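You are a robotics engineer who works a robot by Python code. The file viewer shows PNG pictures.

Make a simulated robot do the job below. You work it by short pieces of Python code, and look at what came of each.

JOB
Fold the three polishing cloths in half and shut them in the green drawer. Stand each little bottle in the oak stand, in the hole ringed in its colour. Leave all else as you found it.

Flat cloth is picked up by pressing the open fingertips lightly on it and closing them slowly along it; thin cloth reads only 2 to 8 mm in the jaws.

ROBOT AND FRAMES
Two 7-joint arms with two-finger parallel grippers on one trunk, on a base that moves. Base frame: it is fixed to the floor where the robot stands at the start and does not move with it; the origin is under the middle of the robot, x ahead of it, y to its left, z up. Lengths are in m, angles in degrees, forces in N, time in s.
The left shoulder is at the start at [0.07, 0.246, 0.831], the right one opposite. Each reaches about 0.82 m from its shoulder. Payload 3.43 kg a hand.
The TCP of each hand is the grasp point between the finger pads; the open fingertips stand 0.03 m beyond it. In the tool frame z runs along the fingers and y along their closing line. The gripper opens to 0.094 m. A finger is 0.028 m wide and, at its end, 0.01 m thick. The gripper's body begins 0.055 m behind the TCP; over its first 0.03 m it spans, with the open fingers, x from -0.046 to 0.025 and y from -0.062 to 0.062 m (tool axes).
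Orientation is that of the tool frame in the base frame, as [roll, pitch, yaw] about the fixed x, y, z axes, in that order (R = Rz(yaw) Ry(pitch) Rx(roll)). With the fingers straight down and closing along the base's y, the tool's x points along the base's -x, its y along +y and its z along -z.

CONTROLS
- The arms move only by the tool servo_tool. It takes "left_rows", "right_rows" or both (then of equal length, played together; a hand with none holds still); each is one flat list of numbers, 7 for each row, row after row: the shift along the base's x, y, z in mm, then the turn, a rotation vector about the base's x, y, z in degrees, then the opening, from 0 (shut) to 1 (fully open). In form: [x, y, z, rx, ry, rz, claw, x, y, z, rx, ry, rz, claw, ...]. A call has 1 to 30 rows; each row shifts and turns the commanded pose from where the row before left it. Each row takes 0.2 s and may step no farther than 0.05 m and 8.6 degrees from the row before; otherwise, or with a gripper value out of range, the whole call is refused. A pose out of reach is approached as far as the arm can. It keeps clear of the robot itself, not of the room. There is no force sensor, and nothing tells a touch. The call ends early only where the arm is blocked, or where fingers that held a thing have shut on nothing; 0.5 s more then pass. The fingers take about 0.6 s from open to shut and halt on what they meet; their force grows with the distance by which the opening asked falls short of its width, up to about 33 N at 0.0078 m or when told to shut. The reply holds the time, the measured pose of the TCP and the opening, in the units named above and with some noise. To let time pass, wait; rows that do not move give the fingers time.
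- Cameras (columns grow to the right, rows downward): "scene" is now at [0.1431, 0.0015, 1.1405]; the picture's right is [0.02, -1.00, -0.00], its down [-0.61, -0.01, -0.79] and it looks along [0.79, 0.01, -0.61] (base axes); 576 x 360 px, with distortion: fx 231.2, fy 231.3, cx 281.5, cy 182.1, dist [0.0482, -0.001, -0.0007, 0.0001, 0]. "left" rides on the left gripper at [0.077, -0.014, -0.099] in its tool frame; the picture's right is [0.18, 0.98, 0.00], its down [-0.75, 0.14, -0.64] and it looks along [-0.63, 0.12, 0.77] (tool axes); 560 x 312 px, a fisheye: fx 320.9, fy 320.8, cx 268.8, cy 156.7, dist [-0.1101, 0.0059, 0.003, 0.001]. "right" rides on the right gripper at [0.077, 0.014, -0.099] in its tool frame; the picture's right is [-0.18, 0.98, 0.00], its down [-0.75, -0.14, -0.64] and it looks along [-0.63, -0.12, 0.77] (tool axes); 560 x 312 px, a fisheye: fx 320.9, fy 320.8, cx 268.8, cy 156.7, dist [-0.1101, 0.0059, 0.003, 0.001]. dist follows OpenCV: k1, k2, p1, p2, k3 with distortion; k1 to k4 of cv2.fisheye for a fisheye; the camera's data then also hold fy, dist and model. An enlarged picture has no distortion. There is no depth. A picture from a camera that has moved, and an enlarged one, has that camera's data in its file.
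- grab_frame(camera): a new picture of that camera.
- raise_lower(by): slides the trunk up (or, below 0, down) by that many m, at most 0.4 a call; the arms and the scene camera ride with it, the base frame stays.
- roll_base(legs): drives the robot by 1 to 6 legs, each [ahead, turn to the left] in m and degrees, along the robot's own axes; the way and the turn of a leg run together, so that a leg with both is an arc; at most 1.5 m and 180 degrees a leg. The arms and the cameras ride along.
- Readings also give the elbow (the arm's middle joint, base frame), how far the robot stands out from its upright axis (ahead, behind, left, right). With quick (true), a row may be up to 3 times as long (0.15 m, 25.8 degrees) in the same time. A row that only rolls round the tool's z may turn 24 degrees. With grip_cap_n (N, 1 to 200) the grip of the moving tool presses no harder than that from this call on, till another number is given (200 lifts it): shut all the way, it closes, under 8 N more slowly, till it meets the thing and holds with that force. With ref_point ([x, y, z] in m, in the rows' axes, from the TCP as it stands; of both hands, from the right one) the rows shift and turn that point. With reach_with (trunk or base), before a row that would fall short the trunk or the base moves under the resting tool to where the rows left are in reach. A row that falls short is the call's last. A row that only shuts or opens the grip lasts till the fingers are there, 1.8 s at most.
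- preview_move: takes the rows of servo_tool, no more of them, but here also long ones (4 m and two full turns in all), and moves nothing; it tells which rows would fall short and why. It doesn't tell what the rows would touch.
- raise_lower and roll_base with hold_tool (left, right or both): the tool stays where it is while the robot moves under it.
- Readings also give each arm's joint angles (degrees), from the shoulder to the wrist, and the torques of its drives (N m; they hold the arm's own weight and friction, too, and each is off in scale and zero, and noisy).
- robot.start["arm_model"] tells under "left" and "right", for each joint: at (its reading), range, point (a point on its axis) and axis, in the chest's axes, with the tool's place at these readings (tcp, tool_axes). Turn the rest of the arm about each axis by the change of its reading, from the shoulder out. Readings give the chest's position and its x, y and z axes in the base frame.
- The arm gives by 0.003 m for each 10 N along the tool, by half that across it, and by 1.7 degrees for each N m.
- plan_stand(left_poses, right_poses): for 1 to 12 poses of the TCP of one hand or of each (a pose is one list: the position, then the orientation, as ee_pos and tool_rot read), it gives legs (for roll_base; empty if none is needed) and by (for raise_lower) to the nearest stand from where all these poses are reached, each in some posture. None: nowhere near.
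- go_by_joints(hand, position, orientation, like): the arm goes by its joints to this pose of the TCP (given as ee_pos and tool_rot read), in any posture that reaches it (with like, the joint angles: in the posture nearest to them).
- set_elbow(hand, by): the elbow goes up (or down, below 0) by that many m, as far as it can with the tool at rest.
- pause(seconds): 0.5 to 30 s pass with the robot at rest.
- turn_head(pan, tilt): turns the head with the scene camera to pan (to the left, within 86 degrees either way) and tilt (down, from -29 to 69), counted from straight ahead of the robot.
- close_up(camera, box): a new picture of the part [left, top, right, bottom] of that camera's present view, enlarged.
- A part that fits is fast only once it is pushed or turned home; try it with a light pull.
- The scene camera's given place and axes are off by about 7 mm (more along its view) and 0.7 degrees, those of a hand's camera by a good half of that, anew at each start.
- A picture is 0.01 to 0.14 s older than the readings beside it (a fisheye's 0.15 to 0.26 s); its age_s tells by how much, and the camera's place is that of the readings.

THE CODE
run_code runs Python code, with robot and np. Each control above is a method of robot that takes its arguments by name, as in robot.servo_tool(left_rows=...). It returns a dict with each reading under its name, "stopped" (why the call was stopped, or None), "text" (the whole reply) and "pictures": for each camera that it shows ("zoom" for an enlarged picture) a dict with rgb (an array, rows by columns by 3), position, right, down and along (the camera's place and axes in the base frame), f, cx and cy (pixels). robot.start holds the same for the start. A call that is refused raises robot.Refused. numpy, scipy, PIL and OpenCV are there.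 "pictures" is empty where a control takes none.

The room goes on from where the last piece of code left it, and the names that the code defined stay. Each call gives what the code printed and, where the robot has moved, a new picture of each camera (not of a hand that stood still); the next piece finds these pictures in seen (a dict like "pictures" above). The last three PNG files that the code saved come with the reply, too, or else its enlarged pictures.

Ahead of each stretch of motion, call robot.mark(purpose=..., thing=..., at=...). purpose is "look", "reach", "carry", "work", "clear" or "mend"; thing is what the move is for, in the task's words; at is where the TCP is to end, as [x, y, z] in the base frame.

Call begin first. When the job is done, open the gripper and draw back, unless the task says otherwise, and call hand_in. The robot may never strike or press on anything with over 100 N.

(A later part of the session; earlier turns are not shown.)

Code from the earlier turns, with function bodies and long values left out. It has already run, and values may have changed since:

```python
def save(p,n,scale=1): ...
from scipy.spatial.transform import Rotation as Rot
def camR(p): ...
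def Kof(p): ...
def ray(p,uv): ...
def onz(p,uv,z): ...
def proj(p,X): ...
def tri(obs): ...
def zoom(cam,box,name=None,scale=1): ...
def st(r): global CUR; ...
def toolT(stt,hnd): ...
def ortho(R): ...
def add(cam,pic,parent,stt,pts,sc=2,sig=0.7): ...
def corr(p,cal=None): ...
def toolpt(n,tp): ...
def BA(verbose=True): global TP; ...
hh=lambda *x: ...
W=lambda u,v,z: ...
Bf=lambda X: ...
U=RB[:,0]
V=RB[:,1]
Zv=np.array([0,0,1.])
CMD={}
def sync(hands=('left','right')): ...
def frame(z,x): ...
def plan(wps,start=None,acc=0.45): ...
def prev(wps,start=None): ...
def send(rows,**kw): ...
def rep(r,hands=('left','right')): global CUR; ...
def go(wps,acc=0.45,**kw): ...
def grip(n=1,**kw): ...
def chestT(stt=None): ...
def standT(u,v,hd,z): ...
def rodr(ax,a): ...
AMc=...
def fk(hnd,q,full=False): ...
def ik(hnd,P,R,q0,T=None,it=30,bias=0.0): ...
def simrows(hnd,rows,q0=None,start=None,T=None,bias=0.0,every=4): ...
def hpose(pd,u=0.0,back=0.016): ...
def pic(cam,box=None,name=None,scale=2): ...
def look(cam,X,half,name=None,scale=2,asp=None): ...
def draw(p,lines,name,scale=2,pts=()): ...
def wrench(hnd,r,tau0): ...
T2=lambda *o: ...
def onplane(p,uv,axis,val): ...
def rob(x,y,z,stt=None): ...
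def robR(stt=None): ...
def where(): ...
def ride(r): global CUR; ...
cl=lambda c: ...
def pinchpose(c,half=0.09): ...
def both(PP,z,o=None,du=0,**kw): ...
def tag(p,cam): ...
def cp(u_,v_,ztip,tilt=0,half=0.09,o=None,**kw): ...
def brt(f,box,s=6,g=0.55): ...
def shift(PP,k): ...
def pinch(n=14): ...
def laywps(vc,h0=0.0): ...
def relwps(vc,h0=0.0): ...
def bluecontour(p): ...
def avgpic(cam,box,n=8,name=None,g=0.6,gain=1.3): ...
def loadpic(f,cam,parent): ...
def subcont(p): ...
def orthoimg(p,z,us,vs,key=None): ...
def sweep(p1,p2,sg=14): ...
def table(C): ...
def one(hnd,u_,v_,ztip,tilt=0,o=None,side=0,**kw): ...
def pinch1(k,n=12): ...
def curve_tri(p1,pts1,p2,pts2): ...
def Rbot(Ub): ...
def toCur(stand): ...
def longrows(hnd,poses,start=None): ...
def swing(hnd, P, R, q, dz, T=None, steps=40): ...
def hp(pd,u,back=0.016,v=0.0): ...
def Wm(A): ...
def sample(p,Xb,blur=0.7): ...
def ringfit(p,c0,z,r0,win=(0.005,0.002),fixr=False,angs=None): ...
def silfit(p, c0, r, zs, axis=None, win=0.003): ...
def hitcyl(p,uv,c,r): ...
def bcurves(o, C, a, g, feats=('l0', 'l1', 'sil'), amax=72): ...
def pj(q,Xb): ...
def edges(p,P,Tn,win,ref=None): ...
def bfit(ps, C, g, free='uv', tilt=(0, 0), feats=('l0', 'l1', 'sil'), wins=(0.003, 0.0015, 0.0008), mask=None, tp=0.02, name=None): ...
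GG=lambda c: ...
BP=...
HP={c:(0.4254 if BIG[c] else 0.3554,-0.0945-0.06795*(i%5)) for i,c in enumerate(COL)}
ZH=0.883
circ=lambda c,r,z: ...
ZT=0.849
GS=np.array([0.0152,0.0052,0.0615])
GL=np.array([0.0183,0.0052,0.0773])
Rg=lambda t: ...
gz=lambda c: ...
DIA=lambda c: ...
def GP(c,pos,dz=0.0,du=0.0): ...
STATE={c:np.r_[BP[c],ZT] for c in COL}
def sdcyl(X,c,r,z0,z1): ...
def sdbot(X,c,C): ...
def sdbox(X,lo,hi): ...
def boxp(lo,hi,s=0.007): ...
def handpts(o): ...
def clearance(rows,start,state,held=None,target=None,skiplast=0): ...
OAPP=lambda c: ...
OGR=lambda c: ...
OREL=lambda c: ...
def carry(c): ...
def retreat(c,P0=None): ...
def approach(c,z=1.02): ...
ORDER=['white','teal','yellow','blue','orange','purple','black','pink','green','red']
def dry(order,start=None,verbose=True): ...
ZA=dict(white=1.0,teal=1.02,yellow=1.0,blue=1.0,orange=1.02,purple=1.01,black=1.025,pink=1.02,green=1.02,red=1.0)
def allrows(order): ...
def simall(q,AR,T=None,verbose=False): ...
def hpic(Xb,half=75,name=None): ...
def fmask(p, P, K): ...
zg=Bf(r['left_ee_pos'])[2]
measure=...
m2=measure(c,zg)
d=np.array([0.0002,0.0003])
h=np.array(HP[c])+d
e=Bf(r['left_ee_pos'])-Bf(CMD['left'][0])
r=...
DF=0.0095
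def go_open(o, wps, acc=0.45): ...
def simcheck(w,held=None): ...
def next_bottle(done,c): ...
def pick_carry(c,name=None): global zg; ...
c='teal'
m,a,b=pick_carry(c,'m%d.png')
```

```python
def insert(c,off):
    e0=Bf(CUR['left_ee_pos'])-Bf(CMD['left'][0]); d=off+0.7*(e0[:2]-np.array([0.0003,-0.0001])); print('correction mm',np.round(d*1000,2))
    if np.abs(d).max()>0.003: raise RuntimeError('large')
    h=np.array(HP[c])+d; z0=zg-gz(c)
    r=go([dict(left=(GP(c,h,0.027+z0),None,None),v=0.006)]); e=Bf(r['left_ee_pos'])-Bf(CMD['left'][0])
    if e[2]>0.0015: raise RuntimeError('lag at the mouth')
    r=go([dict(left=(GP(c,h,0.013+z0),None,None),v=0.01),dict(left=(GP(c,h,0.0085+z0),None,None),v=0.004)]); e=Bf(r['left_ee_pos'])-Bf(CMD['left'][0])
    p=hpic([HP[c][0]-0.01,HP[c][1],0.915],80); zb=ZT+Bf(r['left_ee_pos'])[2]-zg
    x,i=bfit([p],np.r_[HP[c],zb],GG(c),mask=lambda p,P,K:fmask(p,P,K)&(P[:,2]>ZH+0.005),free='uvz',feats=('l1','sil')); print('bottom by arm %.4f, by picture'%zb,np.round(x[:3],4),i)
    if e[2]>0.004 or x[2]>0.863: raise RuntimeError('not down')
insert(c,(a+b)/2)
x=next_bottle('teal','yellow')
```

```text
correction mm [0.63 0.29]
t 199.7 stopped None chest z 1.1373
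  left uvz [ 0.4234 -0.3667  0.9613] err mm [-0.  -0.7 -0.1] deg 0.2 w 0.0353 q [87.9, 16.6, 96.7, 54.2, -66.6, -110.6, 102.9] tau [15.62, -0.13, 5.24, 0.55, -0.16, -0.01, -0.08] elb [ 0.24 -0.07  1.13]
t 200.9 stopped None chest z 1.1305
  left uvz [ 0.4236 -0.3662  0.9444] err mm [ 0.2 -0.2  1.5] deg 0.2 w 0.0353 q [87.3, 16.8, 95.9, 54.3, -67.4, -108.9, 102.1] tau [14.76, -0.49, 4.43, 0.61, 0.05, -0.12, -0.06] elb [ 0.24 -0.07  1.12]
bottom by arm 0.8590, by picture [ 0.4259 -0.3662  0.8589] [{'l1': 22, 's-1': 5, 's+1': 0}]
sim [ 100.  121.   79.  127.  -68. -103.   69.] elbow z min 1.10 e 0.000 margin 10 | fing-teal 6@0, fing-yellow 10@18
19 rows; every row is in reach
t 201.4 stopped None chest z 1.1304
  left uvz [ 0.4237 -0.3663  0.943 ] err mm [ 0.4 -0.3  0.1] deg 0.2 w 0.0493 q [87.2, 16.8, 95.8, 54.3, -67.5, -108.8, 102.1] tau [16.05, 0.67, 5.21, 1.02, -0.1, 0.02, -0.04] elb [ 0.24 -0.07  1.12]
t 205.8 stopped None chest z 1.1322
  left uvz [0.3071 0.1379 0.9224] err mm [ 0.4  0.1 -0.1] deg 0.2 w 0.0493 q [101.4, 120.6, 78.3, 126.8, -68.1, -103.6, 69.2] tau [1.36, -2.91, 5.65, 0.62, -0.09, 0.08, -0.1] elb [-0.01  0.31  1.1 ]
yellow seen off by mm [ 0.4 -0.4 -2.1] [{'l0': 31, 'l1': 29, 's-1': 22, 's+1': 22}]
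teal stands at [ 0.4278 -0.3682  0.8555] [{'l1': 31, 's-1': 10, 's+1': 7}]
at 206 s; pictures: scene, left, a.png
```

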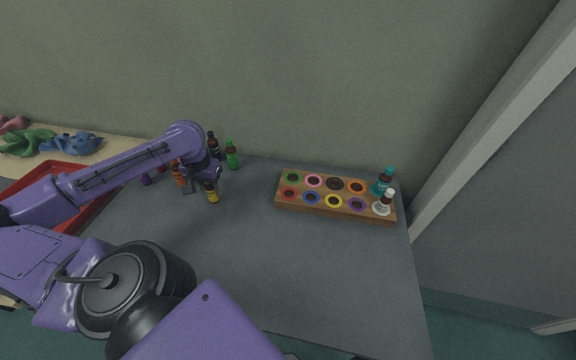

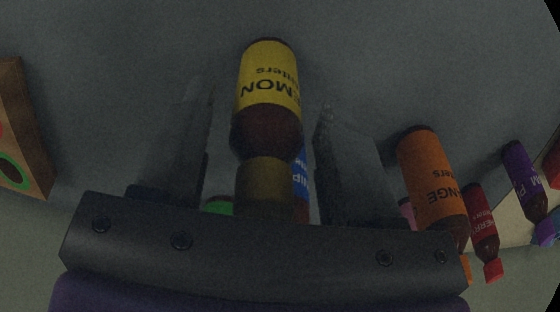

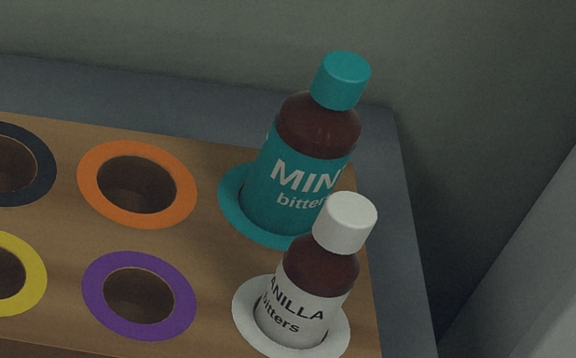

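```python
DF=0.010
def cycle(c,nxt):
    global m,a,b
    m,a,b=pick_carry(c,None)
    if np.abs(a-b).max()>0.0012 or np.abs(m['left'][0][3:5]).max()>0.02: raise RuntimeError('measurements differ')
    insert(c,(a+b)/2)
    if nxt: return next_bottle(c,nxt)
x=cycle('yellow','blue')
```

```text
sim [  96.   50.   86.  101.  -60. -107.  116.] elbow z min 1.10 e 0.000 margin 17 | bot-stand 8@11
12 rows; every row is in reach
t 206.5 stopped None chest z 1.1322
  left uvz [0.3071 0.1379 0.9224] err mm [ 0.4  0.1 -0.1] deg 0.2 w 0.0292 q [101.5, 120.6, 78.3, 126.7, -68.0, -103.5, 69.2] tau [0.45, -2.9, 5.81, 0.49, -0.02, 0.04, -0.04] elb [-0.01  0.31  1.1 ]
t 209.7 stopped None chest z 1.1312
  left uvz [ 0.353  -0.2301  0.9646] err mm [0.3 0.3 0.1] deg 0.2 w 0.0292 q [96.1, 49.8, 86.0, 101.4, -59.4, -107.7, 116.0] tau [12.43, -0.17, 5.85, -0.17, -0.06, -0.02, -0.1] elb [0.25 0.1  1.15]
left bottle [ 0.355  -0.23    0.8912  0.0035 -0.0006] [{'l0': 26, 'l1': 21, 's-1': 10, 's+1': 4}] ring [ 0.3555 -0.2303] 26.08 78 -> hole-bottle mm [ 0.55 -0.27]
scene bottle [ 0.353  -0.2305  0.8912  0.0036 -0.0007] [{'l0': 30, 'l1': 22, 's-1': 8, 's+1': 6}] ring [ 0.3537 -0.2308] 26.12 78 -> hole-bottle mm [ 0.78 -0.31]
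offset by arm [ 0.43 -0.39] by scene [ 0.78 -0.31]
correction mm [ 0.58 -0.07]
t 210.7 stopped None chest z 1.1311
  left uvz [ 0.3532 -0.2304  0.9498] err mm [-0.1  0.   0.4] deg 0.2 w 0.0292 q [94.9, 49.8, 85.1, 101.4, -61.5, -105.5, 115.2] tau [11.65, -0.1, 6.23, 0.04, -0.13, 0.03, -0.16] elb [0.25 0.1  1.15]
t 211.6 stopped None chest z 1.1312
  left uvz [ 0.3537 -0.2306  0.9324] err mm [ 0.4 -0.2  1.5] deg 0.2 w 0.0292 q [93.4, 49.6, 84.2, 101.2, -64.1, -103.0, 114.2] tau [10.63, -0.7, 5.89, -0.04, -0.12, 0.09, -0.1] elb [0.25 0.09 1.14]
bottom by arm 0.8590, by picture [ 0.3552 -0.2309  0.86  ] [{'l1': 22, 's-1': 0, 's+1': 0}]
sim [ 111.  113.   71.  114.  -68. -106.   65.] elbow z min 1.09 e 0.000 margin 17 | fing-yellow 6@0, fing-blue 10@14, fing-stand 17@0
15 rows; every row is in reach
t 212.1 stopped None chest z 1.1311
  left uvz [ 0.3538 -0.2307  0.931 ] err mm [ 0.5 -0.2  0.1] deg 0.2 w 0.0432 q [93.3, 49.6, 84.1, 101.2, -64.3, -102.8, 114.2] tau [12.0, -0.91, 6.0, 0.08, -0.08, -0.06, 0.0] elb [0.25 0.09 1.14]
t 215.7 stopped None chest z 1.1286
  left uvz [0.3625 0.1577 0.9224] err mm [ 0.   0.3 -0.1] deg 0.2 w 0.049 q [107.3, 112.9, 74.5, 113.5, -67.1, -104.6, 64.2] tau [2.5, -4.82, 5.62, 0.86, -0.13, 0.12, -0.07] elb [0.04 0.31 1.1 ]
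blue seen off by mm [-0.5 -0.4 -1.6] [{'l0': 31, 'l1': 27, 's-1': 20, 's+1': 24}]
yellow stands at [ 0.3552 -0.2311  0.8576] [{'l1': 31, 's-1': 8, 's+1': 7}]
at 216 s; pictures: scene, left, a.png
```

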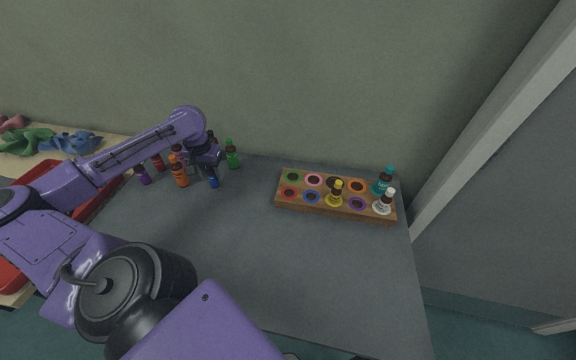

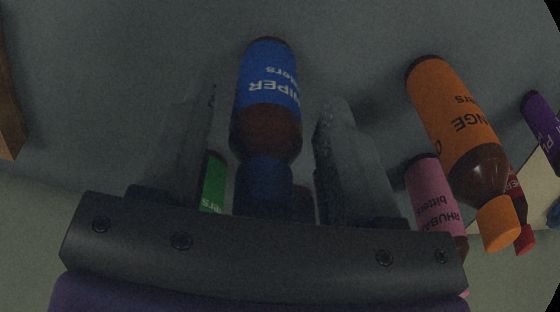

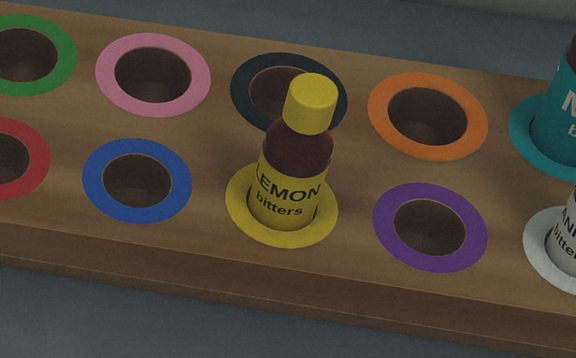

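```python
x=cycle('blue','orange')
```

```text
sim [ 102.   62.   80.  110.  -59. -105.  111.] elbow z min 1.10 e 0.000 margin 24 | bot-stand 8@10
11 rows; every row is in reach
t 216.4 stopped None chest z 1.1286
  left uvz [0.3625 0.1577 0.9222] err mm [ 0.   0.3 -0.3] deg 0.2 w 0.0292 q [107.3, 112.8, 74.5, 113.4, -67.1, -104.6, 64.2] tau [2.38, -4.82, 5.86, 0.33, -0.13, 0.04, -0.07] elb [0.04 0.31 1.1 ]
t 219.2 stopped None chest z 1.1286
  left uvz [ 0.3529 -0.1625  0.9645] err mm [ 0.2 -0.   0. ] deg 0.2 w 0.0292 q [104.6, 62.1, 77.2, 110.1, -58.6, -104.1, 110.1] tau [10.01, -2.33, 6.13, -0.67, -0.18, 0.01, 0.03] elb [0.22 0.16 1.16]
left bottle [ 0.355  -0.1626  0.8913  0.0047 -0.0003] [{'l0': 27, 'l1': 20, 's-1': 10, 's+1': 3}] ring [ 0.3548 -0.1639] 26.0 78 -> hole-bottle mm [-0.27 -1.36]
scene bottle [ 0.3531 -0.1627  0.8913  0.0057  0.0006] [{'l0': 30, 'l1': 18, 's-1': 10, 's+1': 8}] ring [ 0.3537 -0.1626] 26.11 78 -> hole-bottle mm [0.63 0.16]
offset by arm [0.36 0.11] by scene [0.63 0.16]
correction mm [0.43 0.18]
t 220.3 stopped None chest z 1.1286
  left uvz [ 0.3537 -0.1619  0.9495] err mm [0.5 0.3 0.3] deg 0.2 w 0.0292 q [103.2, 62.2, 76.3, 110.2, -61.1, -101.7, 109.2] tau [10.6, -1.13, 5.89, 0.1, -0.2, -0.03, -0.13] elb [0.22 0.16 1.16]
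t 221.2 stopped None chest z 1.1287
  left uvz [ 0.3537 -0.1619  0.9323] err mm [0.5 0.3 1.6] deg 0.1 w 0.0292 q [101.7, 62.1, 75.2, 110.2, -63.9, -99.0, 108.5] tau [9.68, -2.04, 4.93, 0.39, 0.17, 0.23, -0.05] elb [0.23 0.16 1.15]
bottom by arm 0.8591, by picture [ 0.3567 -0.1618  0.8584] [{'l1': 21, 's-1': 0, 's+1': 0}]
sim [ 138.  127.   66.  106.  -66. -132.   58.] elbow z min 1.01 e 0.000 margin 15 | fing-blue 6@0, fing-orange 10@15, fing-yellow 13@0, fing-stand 16@0
16 rows; every row is in reach
t 221.8 stopped None chest z 1.1285
  left uvz [ 0.3534 -0.1622  0.931 ] err mm [0.3 0.1 0.3] deg 0.1 w 0.0432 q [101.6, 62.1, 75.1, 110.3, -64.2, -98.8, 108.5] tau [10.44, -1.25, 6.22, -0.54, -0.11, 0.13, -0.13] elb [0.23 0.16 1.15]
t 225.6 stopped None chest z 1.1314
  left uvz [0.3482 0.2599 0.9352] err mm [-0.2 -0.3  0.7] deg 0.2 w 0.0572 q [135.2, 126.7, 66.9, 105.5, -66.5, -129.1, 56.5] tau [1.25, -10.91, 5.03, 2.18, -0.1, -0.03, -0.1] elb [0.01 0.29 1.02]
orange seen off by mm [ 0.4 -0.7 -1.7] [{'l0': 31, 'l1': 30, 's-1': 20, 's+1': 24}]
blue stands at [ 0.3522 -0.1622  0.8613] [{'l1': 29, 's-1': 12, 's+1': 12}]
at 226 s; pictures: scene, left, a.png
```

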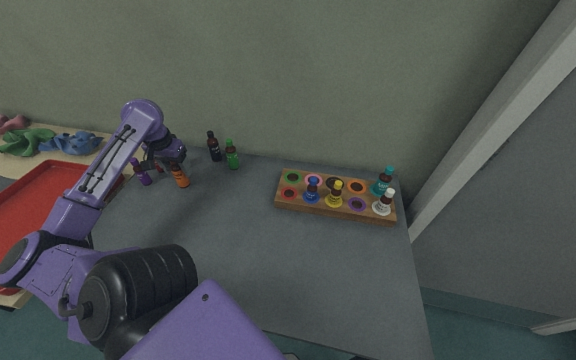

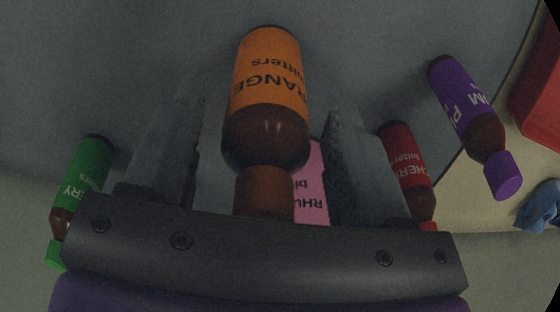

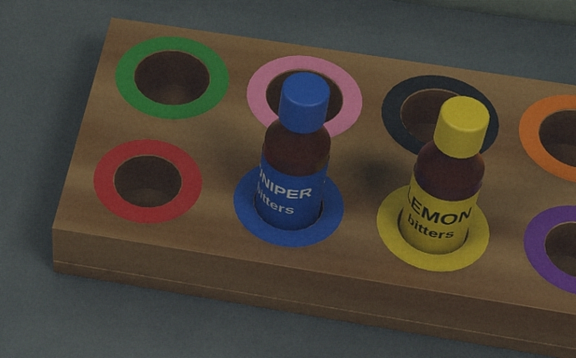

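```python
AR=allrows(ORDER[4:])[1:]
q=np.array(CUR['left_joint angles']); P,R,_=CMD['left']; q,e,el0=ik('left',P,R,q); print('as is',end=' '); simall(q,AR,verbose=True)
for dz in (0.08,0.12,0.14,0.16,0.18,0.2):
    q2,el=swing('left',P,R,q,dz); print(dz,np.round(q2),np.round(Bf(el),2),end=' '); simall(q2,AR)
```

```text
as is    orange carry [111.  28.  62.  72. -47. -91.  96.] [ 0.    1.02  1.22  9.05 20.17]
   purple to [ 170.  136.   71.   88.  -77. -161.   45.] [ 0.    0.94  1.25 11.31  0.  ]
   purple carry [118.  30.  56.  90. -49. -85. 106.] [ 0.    0.95  1.26 13.46  0.  ]
   black to [150.  97.  35.  81. -70. -99.  47.] [ 0.    1.09  1.27  8.91 18.59]
   black carry [124.  37.  48.  89. -51. -81.  94.] [ 0.    1.04  1.25 14.68 18.49]
   pink to [ 170.  121.   48.   80.  -78. -135.   46.] [ 0.    1.    1.27 12.77  0.  ]
   pink carry [134.  44.  35.  94. -45. -78.  84.] [ 0.    1.    1.27 18.26  0.  ]
   green to [ 170.   97.   15.   91.  -67. -107.   63.] [ 0.    1.08  1.28 15.92  0.  ]
   green carry [143.  53.  27. 100. -48. -78.  80.] [ 0.    1.1   1.26 10.2   0.  ]
   red to [161.  49. -60.  76.  15. -55. -27.] [ 0.04  1.23  1.39 42.33  0.  ]
   red carry [155.  -8. -17. 117.  31. -40.  12.] [0.   1.29 1.39 8.38 5.52]
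emax 0.041 elz 0.94-1.39 dq 42 margin 0 end [155.  -8. -17. 117.  31. -40.  12.]
0.08 [ 104.  122.   81.  106.  -65. -106.   48.] [-0.01  0.31  1.1 ] emax 0.000 elz 1.02-1.20 dq 11 margin 9 end [133.  71.  46. 117. -59. -95. 100.]
0.12 [ 88. 121.  90. 106. -63. -96.  44.] [-0.01  0.32  1.14] emax 0.000 elz 1.08-1.15 dq 11 margin 9 end [  95.   76.   88.  117.  -60. -109.  106.]
0.14 [ 80. 121.  94. 106. -61. -91.  42.] [-0.01  0.31  1.16] emax 0.000 elz 1.07-1.17 dq 11 margin 9 end [  76.   75.  109.  117.  -60. -115.  109.]
0.16 [ 71. 122.  98. 106. -60. -86.  40.] [-0.01  0.31  1.18] emax 0.000 elz 1.03-1.21 dq 13 margin 0 end [  53.   71.  135.  117.  -60. -126.  113.]
0.18 [ 63. 122. 103. 106. -58. -81.  37.] [-0.    0.31  1.2 ] emax 0.000 elz 1.01-1.23 dq 15 margin 0 end [  53.   71.  135.  117.  -60. -126.  113.]
0.2 [ 56. 123. 106. 106. -56. -77.  35.] [0.   0.3  1.22] emax 0.000 elz 1.00-1.23 dq 17 margin 0 end [  53.   71.  135.  117.  -60. -126.  113.]
at 226 s; pictures: none, as the robot has not moved
```

```python
c='orange'; keep=list(CMD['left'])
robot.mark(purpose='reach',thing='orange bottle',at=[float(x) for x in GP(c,BP[c])])
r=robot.set_elbow(hand='left',by=0.145); ride(r); print(r['left_joint angles'],np.round(Bf(r['left_elbow']),3),np.round(Bf(r['left_ee_pos']),4),'cmd',np.round(Bf(CMD['left'][0]),4),np.round(Bf(keep[0]),4),CMD['left'][2],keep[2])
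pg=hpic([BP[c][0]-0.012,BP[c][1],ZT+0.035],80,None)
x,i=bfit([pg],np.r_[BP[c],ZT],GG(c),mask=fmask,free='uvz'); print(c,'seen off by mm',np.round((x[:3]-np.r_[BP[c],ZT])*1000,1),i)
print(np.degrees(Rot.from_matrix(CMD['left'][1]@keep[1].T).as_rotvec()))
```

```text
stopped None where [ -0.2174  -0.1531 -29.9776] chest [0.4999, -0.3786, 1.1312] [41.9, 48.0]
[78.9, 121.2, 94.5, 105.6, -61.1, -90.7, 41.7] [-0.008  0.314  1.157] [0.3481 0.2602 0.9347] cmd [0.3481 0.2602 0.9347] [0.3484 0.2602 0.9345] 0.5957446808510638 0.5957446808510638
orange seen off by mm [-0.7 -0.3  0.8] [{'l0': 31, 'l1': 28, 's-1': 20, 's+1': 24}]
[0.0758 0.1186 0.1362]
at 228 s; pictures: scene, 543_zoom.png
```

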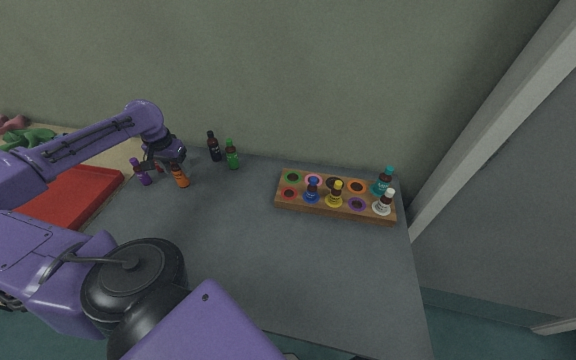

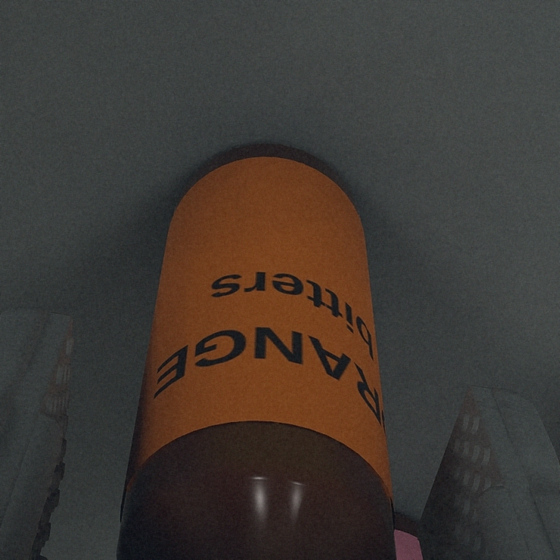

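```python
x=cycle('orange','purple')
```

```text
sim [  81.   30.  110.   72.  -67. -123.  111.] elbow z min 1.10 e 0.000 margin 26 | bot-stand 8@16
17 rows; every row is in reach
t 228.3 stopped None chest z 1.1312
  left uvz [0.3481 0.2602 0.9348] err mm [0.  0.  0.1] deg 0.1 w 0.0353 q [79.0, 121.2, 94.5, 105.6, -61.1, -90.7, 41.7] tau [0.32, 3.26, 5.73, -0.2, 0.0, -0.03, -0.02] elb [-0.01  0.31  1.16]
t 232.2 stopped None chest z 1.1314
  left uvz [ 0.4229 -0.2978  0.9772] err mm [0.1 0.5 0.7] deg 0.2 w 0.0353 q [82.0, 30.5, 108.6, 72.4, -66.3, -122.5, 110.8] tau [14.87, -0.36, 5.75, 1.47, -0.13, -0.04, -0.1] elb [0.26 0.   1.1 ]
left bottle [ 0.4254 -0.2978  0.8914  0.0059  0.0019] [{'l0': 29, 'l1': 23, 's-1': 11, 's+1': 8}] ring [ 0.4247 -0.3016] 28.74 76 -> hole-bottle mm [-0.76 -3.73]
scene bottle [ 0.4237 -0.2982  0.8914  0.0069 -0.0003] [{'l0': 31, 'l1': 23, 's-1': 12, 's+1': 14}] ring [ 0.424  -0.2987] 29.11 78 -> hole-bottle mm [ 0.23 -0.46]
offset by arm [-0.02 -0.51] by scene [ 0.23 -0.46]
correction mm [-0.01 -0.03]
t 233.2 stopped None chest z 1.1314
  left uvz [ 0.4234 -0.2984  0.9623] err mm [ 0.7 -0.1  0.5] deg 0.2 w 0.0353 q [80.8, 30.6, 107.9, 72.4, -68.2, -120.1, 109.5] tau [14.93, 0.69, 5.59, 1.34, -0.16, 0.04, -0.14] elb [0.25 0.   1.1 ]
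t 234.2 stopped None chest z 1.1303
  left uvz [ 0.423  -0.2988  0.9448] err mm [ 0.2 -0.4  1.5] deg 0.2 w 0.0353 q [78.7, 30.5, 108.5, 72.5, -70.7, -118.5, 108.6] tau [14.34, 1.15, 5.74, 1.48, -0.11, 0.21, -0.13] elb [0.25 0.   1.09]
bottom by arm 0.8590, by picture [ 0.4261 -0.2986  0.8589] [{'l1': 22, 's-1': 2, 's+1': 0}]
sim [  98.  124.   84.   88.  -63. -100.   24.] elbow z min 1.09 e 0.000 margin 17 | fing-teal 6@0, fing-orange 6@0, fing-purple 10@22
23 rows; every row is in reach
t 234.7 stopped None chest z 1.1303
  left uvz [ 0.4228 -0.2978  0.9436] err mm [0.  0.6 0.3] deg 0.4 w 0.0493 q [78.5, 30.7, 108.5, 72.8, -70.9, -118.2, 108.0] tau [14.19, 0.14, 5.76, 1.46, -0.12, -0.01, -0.11] elb [0.25 0.   1.09]
t 239.9 stopped None chest z 1.1327
  left uvz [0.3309 0.3815 0.9229] err mm [ 0.3 -0.3  0.4] deg 0.1 w 0.0493 q [99.6, 124.5, 83.6, 87.8, -63.5, -100.3, 24.5] tau [-1.08, -3.27, 5.84, 1.15, 0.01, 0.17, -0.16] elb [-0.03  0.31  1.11]
purple seen off by mm [ 0.1 -1.1 -1.6] [{'l0': 31, 'l1': 28, 's-1': 19, 's+1': 24}]
orange stands at [ 0.4236 -0.2992  0.8595] [{'l1': 31, 's-1': 11, 's+1': 14}]
at 240 s; pictures: scene, left, a.png
```

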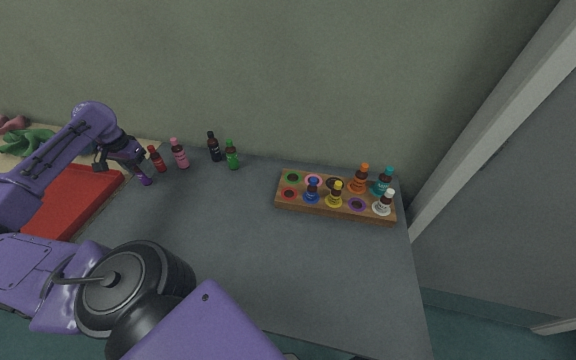

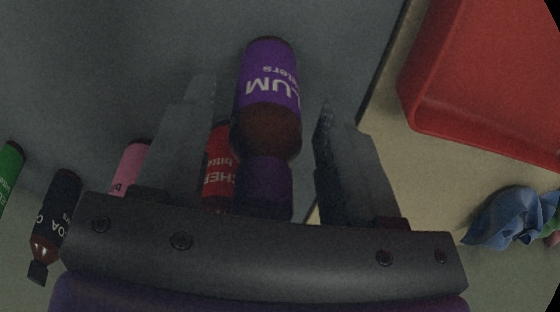

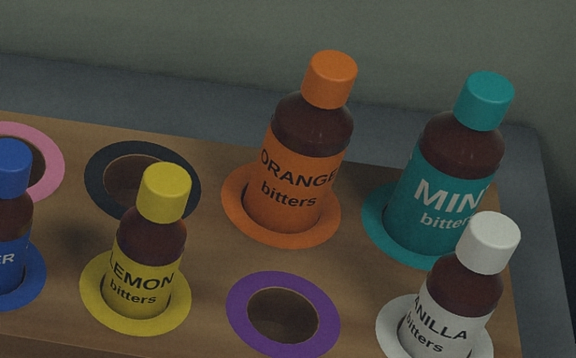

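```python
x=cycle('purple','black')
```

```text
sim [  81.   36.  104.   90.  -63. -122.  123.] elbow z min 1.10 e 0.000 margin 9 | bot-stand 8@19
20 rows; every row is in reach
t 240.6 stopped None chest z 1.1327
  left uvz [0.331  0.3813 0.9228] err mm [ 0.5 -0.5  0.3] deg 0.2 w 0.0292 q [99.6, 124.5, 83.6, 87.8, -63.5, -100.2, 24.4] tau [-1.77, -3.42, 6.07, 0.7, 0.02, 0.04, -0.14] elb [-0.03  0.31  1.11]
t 245.3 stopped None chest z 1.1312
  left uvz [ 0.3535 -0.2979  0.965 ] err mm [0.8 0.5 0.5] deg 0.2 w 0.0292 q [83.7, 36.2, 101.7, 90.0, -62.8, -119.3, 122.4] tau [13.16, 0.15, 6.03, 0.97, -0.13, -0.03, -0.07] elb [0.26 0.03 1.11]
left bottle [ 0.3549 -0.2979  0.8912  0.0029 -0.002 ] [{'l0': 26, 'l1': 21, 's-1': 9, 's+1': 2}] ring [ 0.3561 -0.2977] 26.15 78 -> hole-bottle mm [1.25 0.21]
scene bottle [ 0.353  -0.2983  0.8912  0.0016 -0.0018] [{'l0': 28, 'l1': 21, 's-1': 6, 's+1': 11}] ring [ 0.3539 -0.2987] 26.12 78 -> hole-bottle mm [ 0.83 -0.38]
offset by arm [ 0.52 -0.46] by scene [ 0.83 -0.38]
correction mm [ 1.01 -0.04]
t 246.6 stopped None chest z 1.1316
  left uvz [ 0.355  -0.2988  0.9497] err mm [ 1.3 -0.5 -0.1] deg 0.2 w 0.0292 q [81.2, 35.9, 102.5, 89.6, -65.4, -118.1, 121.4] tau [14.03, 0.65, 6.1, 1.46, -0.08, -0.02, -0.1] elb [0.26 0.03 1.1 ]
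t 247.6 stopped None chest z 1.1313
  left uvz [ 0.3545 -0.2981  0.9328] err mm [0.7 0.3 1.5] deg 0.2 w 0.0292 q [80.0, 36.2, 101.5, 89.8, -67.9, -115.4, 120.1] tau [13.11, -0.28, 5.68, 0.78, 0.08, -0.05, -0.12] elb [0.26 0.03 1.09]
bottom by arm 0.8590, by picture [ 0.3566 -0.2982  0.8586] [{'l1': 21, 's-1': 0, 's+1': 0}]
sim [ 78.  94. 100.  81. -66. -91.  44.] elbow z min 1.10 e 0.000 margin 31 | fing-purple 6@0, fing-black 10@18, fing-white 12@0, fing-yellow 13@0, fing-green 13@17, fing-stand 17@0, body-green 17@18, fing-blue 19@6, body-wall 19@18
19 rows; every row is in reach
t 248.2 stopped None chest z 1.1312
  left uvz [ 0.3549 -0.2983  0.9314] err mm [1.1 0.1 0.1] deg 0.2 w 0.0432 q [79.9, 36.2, 101.4, 89.8, -68.0, -115.3, 120.0] tau [13.34, 0.31, 6.39, 0.61, -0.11, -0.07, -0.03] elb [0.26 0.03 1.09]
t 252.5 stopped None chest z 1.1311
  left uvz [0.4894 0.2028 0.9344] err mm [ 1.1  0.3 -0.1] deg 0.1 w 0.0551 q [79.8, 93.7, 97.7, 80.5, -65.5, -91.0, 44.4] tau [5.12, 2.8, 5.6, -0.58, -0.15, 0.17, 0.01] elb [0.12 0.27 1.13]
black seen off by mm [ 0.8 -0.3 -2.4] [{'l0': 29, 'l1': 25, 's-1': 19, 's+1': 16}]
purple stands at [ 0.352  -0.2977  0.8618] [{'l1': 28, 's-1': 13, 's+1': 8}]
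at 253 s; pictures: scene, left, a.png
```

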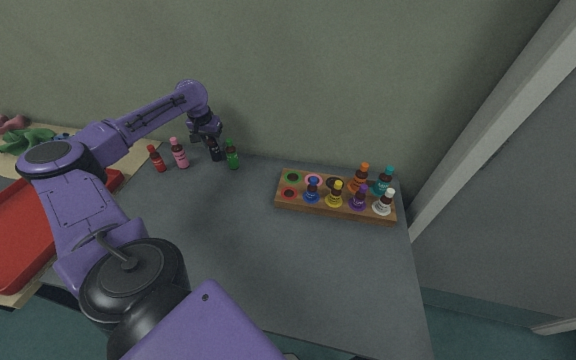

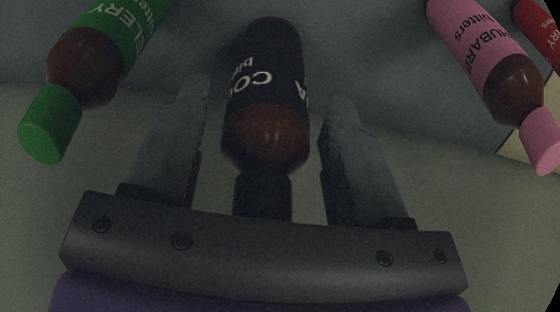

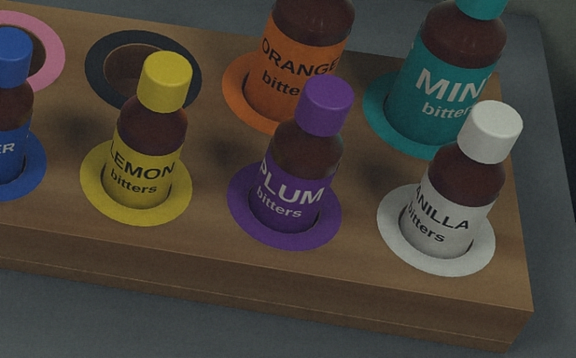

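```python
CMD['left'][0]=CMD['left'][0]+0.0005*U
c='black'; m,a,b=pick_carry(c,'m%d.png')
```

```text
sim [  83.   45.  104.   89.  -67. -117.  110.] elbow z min 1.11 e 0.000 margin 28 | bot-stand 8@14, body-wall 19@0, body-green 19@0
15 rows; every row is in reach
t 253.3 stopped None chest z 1.131
  left uvz [0.4895 0.2025 0.9342] err mm [ 0.8  0.  -0.3] deg 0.1 w 0.0353 q [79.8, 93.7, 97.7, 80.5, -65.5, -90.9, 44.3] tau [5.84, 3.35, 5.79, -0.33, -0.08, 0.04, -0.02] elb [0.12 0.27 1.13]
t 256.8 stopped None chest z 1.1332
  left uvz [ 0.4222 -0.2303  0.9764] err mm [ 0.8  0.1 -0.1] deg 0.1 w 0.0353 q [82.7, 45.5, 104.5, 88.5, -67.6, -117.0, 109.8] tau [13.3, 0.34, 6.17, 0.63, -0.28, -0.06, -0.08] elb [0.25 0.08 1.11]
left bottle [ 0.422  -0.2312  0.8912  0.0427  0.009 ] [{'l0': 18, 'l1': 20, 's-1': 11, 's+1': 4}] ring [ 0.4255 -0.2319] 28.91 78 -> hole-bottle mm [ 3.44 -0.7 ]
scene bottle [ 0.4232 -0.2307  0.8912  0.0015 -0.001 ] [{'l0': 13, 'l1': 21, 's-1': 11, 's+1': 11}] ring [ 0.424  -0.2306] 29.1 57 -> hole-bottle mm [0.77 0.03]
offset by arm [3.37 0.81] by scene [0.77 0.03]
at 257 s; pictures: scene, left, m0.png, m1.png
```

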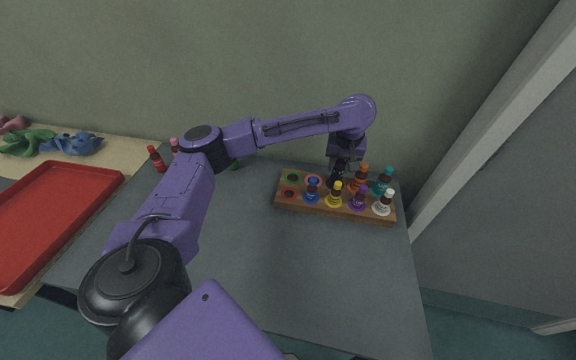

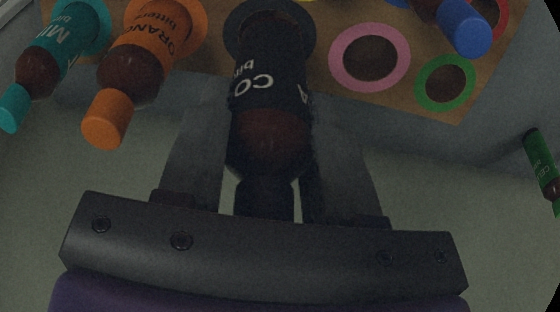

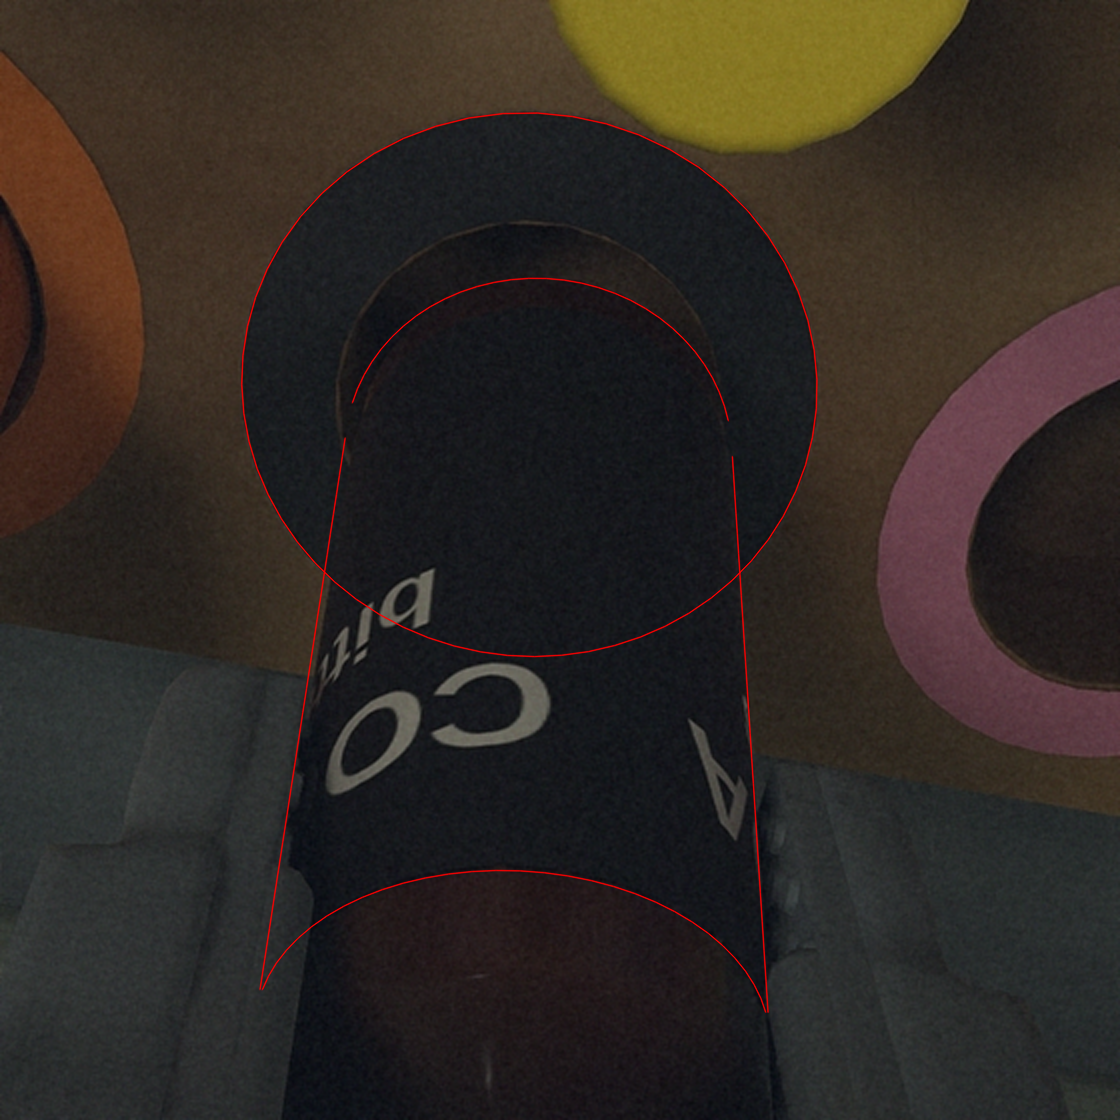

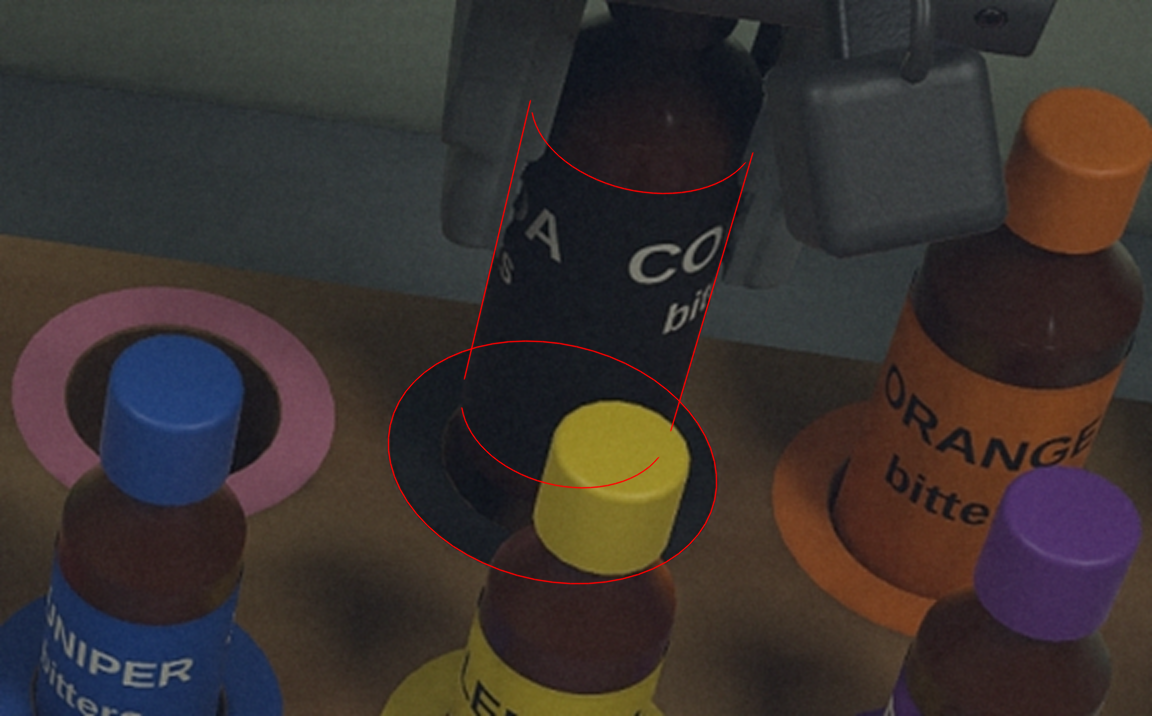

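```python
p=m['left'][2]; x,i=bfit([p],np.r_[HP[c],m['left'][0][2]],np.array([0.018,0.0005,GL[2]]),mask=fmask,free='uvab',tp=0.05,wins=(0.0015,0.0008)); print(np.round(x[:5],4),i)
a=np.array(HP[c])-x[:2]; print(np.round(a*1000,2),np.round(b*1000,2))
if np.abs(a-b).max()<0.0009:
    insert(c,(a+b)/2); x=next_bottle('black','pink')
```

```text
[ 0.4247 -0.2304  0.8912  0.0103  0.0005] [{'l0': 24, 'l1': 20, 's-1': 13, 's+1': 3}]
[ 0.75 -0.01] [0.77 0.03]
correction mm [1.12 0.17]
t 257.9 stopped None chest z 1.1292
  left uvz [ 0.4238 -0.2305  0.9612] err mm [ 1.3 -0.3  0. ] deg 0.0 w 0.0353 q [81.5, 45.4, 104.3, 88.2, -69.3, -115.4, 108.9] tau [13.09, 0.71, 5.94, 1.24, -0.29, -0.01, -0.15] elb [0.25 0.08 1.1 ]
t 259.0 stopped None chest z 1.1294
  left uvz [ 0.4231 -0.2304  0.9441] err mm [ 0.6 -0.1  1.4] deg 0.1 w 0.0353 q [80.1, 45.6, 103.4, 88.5, -71.8, -112.5, 107.7] tau [11.56, 0.98, 5.41, 0.99, 0.03, 0.14, -0.11] elb [0.25 0.08 1.1 ]
bottom by arm 0.8589, by picture [ 0.4249 -0.2307  0.8612] [{'l1': 21, 's-1': 5, 's+1': 2}]
sim [ 88. 105.  90.  80. -61. -96.  34.] elbow z min 1.10 e 0.000 margin 34 | fing-black 6@0, fing-orange 7@0, fing-pink 10@18, fing-red 10@16
19 rows; every row is in reach
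t 259.5 stopped None chest z 1.1292
  left uvz [ 0.4232 -0.2305  0.9419] err mm [ 0.7 -0.2 -0.8] deg 0.1 w 0.0493 q [80.0, 45.6, 103.3, 88.6, -72.0, -112.3, 107.6] tau [12.88, 1.2, 5.87, 1.1, -0.19, -0.03, -0.02] elb [0.25 0.08 1.1 ]
t 263.9 stopped None chest z 1.1303
  left uvz [0.4305 0.3029 0.9337] err mm [ 0.6  0.8 -0.8] deg 0.2 w 0.0554 q [87.1, 105.3, 90.6, 79.5, -60.3, -95.7, 33.0] tau [2.06, 0.85, 5.6, -0.15, -0.04, 0.2, -0.08] elb [0.07 0.3  1.13]
pink seen off by mm [-0.5 -0.2 -0.6] [{'l0': 31, 'l1': 29, 's-1': 20, 's+1': 19}]
black stands at [ 0.4239 -0.2308  0.8593] [{'l1': 27, 's-1': 10, 's+1': 10}]
at 264 s; pictures: scene, left, a.png
```

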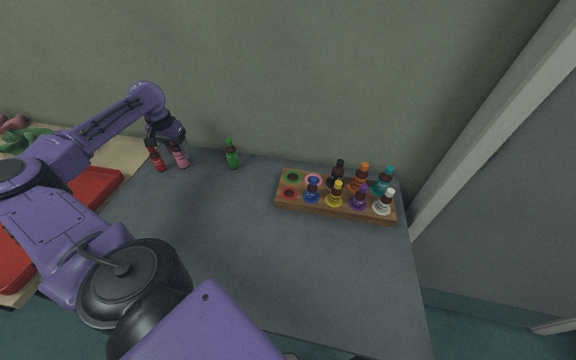

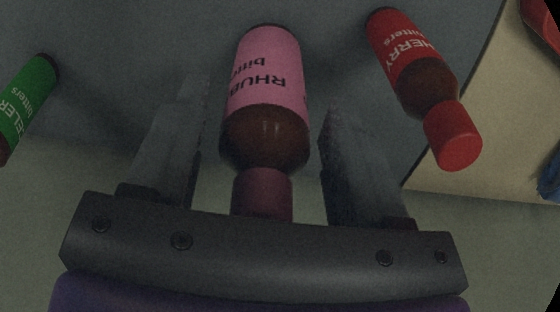

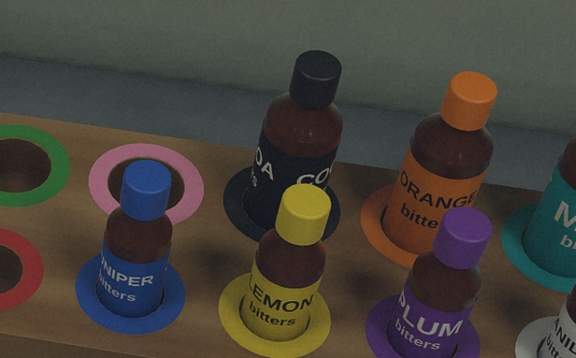

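```python
CMD['left'][0]=CMD['left'][0]+0.0005*U
x=cycle('pink','green')
```

```text
sim [  85.   57.  102.   94.  -61. -116.  105.] elbow z min 1.12 e 0.000 margin 34 | bot-stand 8@14
15 rows; every row is in reach
t 264.7 stopped None chest z 1.1303
  left uvz [0.4306 0.3029 0.9336] err mm [ 0.2  0.8 -0.9] deg 0.2 w 0.0353 q [87.1, 105.3, 90.6, 79.5, -60.3, -95.7, 33.0] tau [2.37, 0.99, 6.1, -0.08, -0.06, 0.01, -0.05] elb [0.07 0.3  1.13]
t 268.3 stopped None chest z 1.1304
  left uvz [ 0.4231 -0.1623  0.9756] err mm [ 0.4  0.2 -0.9] deg 0.2 w 0.0353 q [86.5, 57.1, 99.8, 94.0, -60.9, -114.6, 103.8] tau [11.96, -0.02, 6.47, 0.34, -0.16, 0.02, -0.18] elb [0.24 0.13 1.12]
left bottle [ 0.4243 -0.163   0.891   0.01    0.0097] [{'l0': 25, 'l1': 22, 's-1': 12, 's+1': 5}] ring [ 0.4252 -0.1642] 28.95 78 -> hole-bottle mm [ 0.95 -1.21]
scene bottle [ 0.4225 -0.1632  0.891   0.0094  0.0087] [{'l0': 19, 'l1': 23, 's-1': 12, 's+1': 9}] ring [ 0.4236 -0.1626] 29.12 56 -> hole-bottle mm [1.06 0.6 ]
offset by arm [1.15 0.52] by scene [1.06 0.6 ]
correction mm [1.17 0.76]
t 269.3 stopped None chest z 1.1304
  left uvz [ 0.4247 -0.1616  0.9602] err mm [ 0.8  0.1 -0.4] deg 0.2 w 0.0353 q [85.1, 57.3, 99.1, 93.9, -63.2, -111.9, 102.3] tau [11.95, 0.31, 6.3, 0.15, -0.22, 0.12, -0.07] elb [0.24 0.13 1.12]
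t 270.4 stopped None chest z 1.1292
  left uvz [ 0.4238 -0.1615  0.9435] err mm [-0.1  0.2  1.4] deg 0.2 w 0.0353 q [82.2, 57.2, 100.3, 94.1, -65.7, -110.4, 101.6] tau [9.68, 0.74, 5.19, 0.51, 0.07, 0.09, 0.05] elb [0.24 0.13 1.11]
bottom by arm 0.8589, by picture [ 0.4262 -0.1614  0.8585] [{'l1': 22, 's-1': 4, 's+1': 0}]
sim [ 83.  91.  96.  91. -64. -98.  60.] elbow z min 1.11 e 0.000 margin 39 | fing-pink 6@0, fing-black 7@0, fing-green 10@13
14 rows; every row is in reach
t 270.9 stopped None chest z 1.129
  left uvz [ 0.4242 -0.1616  0.941 ] err mm [ 0.3  0.1 -1.1] deg 0.2 w 0.0493 q [82.1, 57.3, 100.2, 94.2, -66.0, -110.2, 101.7] tau [11.11, 1.72, 6.48, 0.87, -0.1, 0.06, -0.05] elb [0.24 0.13 1.11]
t 274.3 stopped None chest z 1.1309
  left uvz [0.4625 0.1267 0.9341] err mm [ 0.5  0.8 -0.4] deg 0.2 w 0.0554 q [90.5, 91.6, 88.2, 91.1, -64.0, -97.9, 59.5] tau [5.82, 0.49, 6.01, 0.17, -0.1, 0.1, -0.13] elb [0.13 0.27 1.13]
green seen off by mm [-0.2  0.2 -1.3] [{'l0': 31, 'l1': 28, 's-1': 18, 's+1': 22}]
pink stands at [ 0.4251 -0.1623  0.8578] [{'l1': 31, 's-1': 10, 's+1': 11}]
at 274 s; pictures: scene, left, a.png
```

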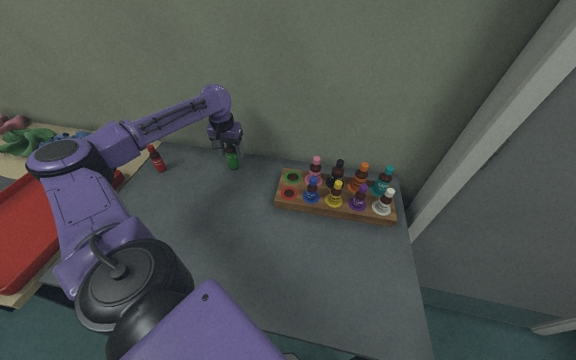

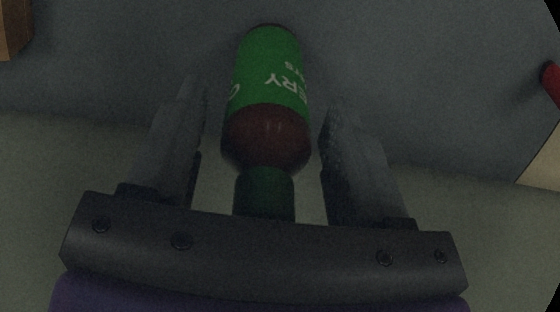

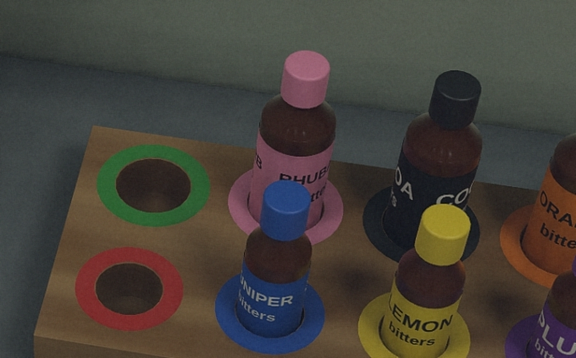

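```python
CMD['left'][0]=CMD['left'][0]-0.0006*Zv+0.0002*V
x=cycle('green','red')
```

```text
sim [  94.   69.   91.  100.  -60. -110.   96.] elbow z min 1.13 e 0.000 margin 43 | bot-stand 8@8
9 rows; every row is in reach
t 275.0 stopped None chest z 1.1308
  left uvz [0.4624 0.1268 0.934 ] err mm [0.5 0.7 0.1] deg 0.2 w 0.0353 q [90.5, 91.5, 88.2, 91.0, -64.1, -98.0, 59.5] tau [5.84, -0.59, 6.27, -0.48, -0.1, -0.01, 0.01] elb [0.13 0.27 1.13]
t 277.4 stopped None chest z 1.1306
  left uvz [ 0.423  -0.0938  0.9769] err mm [0.3 0.7 0.4] deg 0.2 w 0.0353 q [94.4, 69.0, 90.2, 100.1, -59.4, -109.4, 96.0] tau [9.82, -1.07, 6.06, 0.03, -0.17, 0.03, 0.01] elb [0.21 0.18 1.14]
left bottle [ 0.4249 -0.0944  0.8919  0.0067  0.0067] [{'l0': 24, 'l1': 22, 's-1': 11, 's+1': 7}] ring [ 0.4249 -0.0953] 28.96 78 -> hole-bottle mm [-0.06 -0.9 ]
scene bottle [ 0.4233 -0.0945  0.8919  0.0071  0.0068] [{'l0': 29, 'l1': 22, 's-1': 12, 's+1': 8}] ring [ 0.424  -0.0945] 29.12 78 -> hole-bottle mm [ 0.71 -0.01]
offset by arm [ 0.48 -0.06] by scene [ 0.71 -0.01]
correction mm [0.61 0.51]
t 278.4 stopped None chest z 1.1306
  left uvz [ 0.4246 -0.0939  0.9614] err mm [1.2 0.1 0.4] deg 0.3 w 0.0353 q [93.1, 68.9, 89.3, 99.9, -61.6, -106.7, 94.7] tau [9.9, 0.09, 5.98, 0.13, -0.13, 0.07, -0.1] elb [0.21 0.18 1.14]
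t 279.5 stopped None chest z 1.1307
  left uvz [ 0.4241 -0.0943  0.944 ] err mm [ 0.7 -0.3  1.5] deg 0.3 w 0.0353 q [91.7, 69.0, 88.2, 100.1, -64.2, -103.5, 93.5] tau [9.96, -0.26, 5.44, 0.19, -0.02, -0.16, 0.01] elb [0.21 0.18 1.13]
bottom by arm 0.8590, by picture [ 0.427  -0.0943  0.8583] [{'l1': 22, 's-1': 2, 's+1': 0}]
sim [ 115.  113.   74.   76.  -67. -105.   27.] elbow z min 1.09 e 0.000 margin 30 | fing-green 6@0, fing-pink 7@0, fing-red 10@17
18 rows; every row is in reach
t 280.0 stopped None chest z 1.1306
  left uvz [ 0.4243 -0.0942  0.9427] err mm [ 1.  -0.2  0.2] deg 0.3 w 0.0493 q [91.6, 69.0, 88.1, 100.1, -64.3, -103.3, 93.5] tau [9.94, -0.82, 5.95, -0.3, -0.08, 0.05, -0.04] elb [0.21 0.18 1.13]
t 284.1 stopped None chest z 1.1315
  left uvz [0.396  0.3681 0.9236] err mm [-0.3  0.4  1.1] deg 0.3 w 0.0493 q [113.8, 112.7, 75.0, 75.8, -66.5, -104.8, 26.6] tau [1.03, -7.73, 6.01, 1.39, -0.09, 0.2, -0.05] elb [0.04 0.3  1.09]
red seen off by mm [-0.1 -0.3 -3. ] [{'l0': 31, 'l1': 25, 's-1': 24, 's+1': 22}]
green stands at [ 0.428  -0.0946  0.8558] [{'l1': 30, 's-1': 11, 's+1': 10}]
at 284 s; pictures: scene, left, a.png
```

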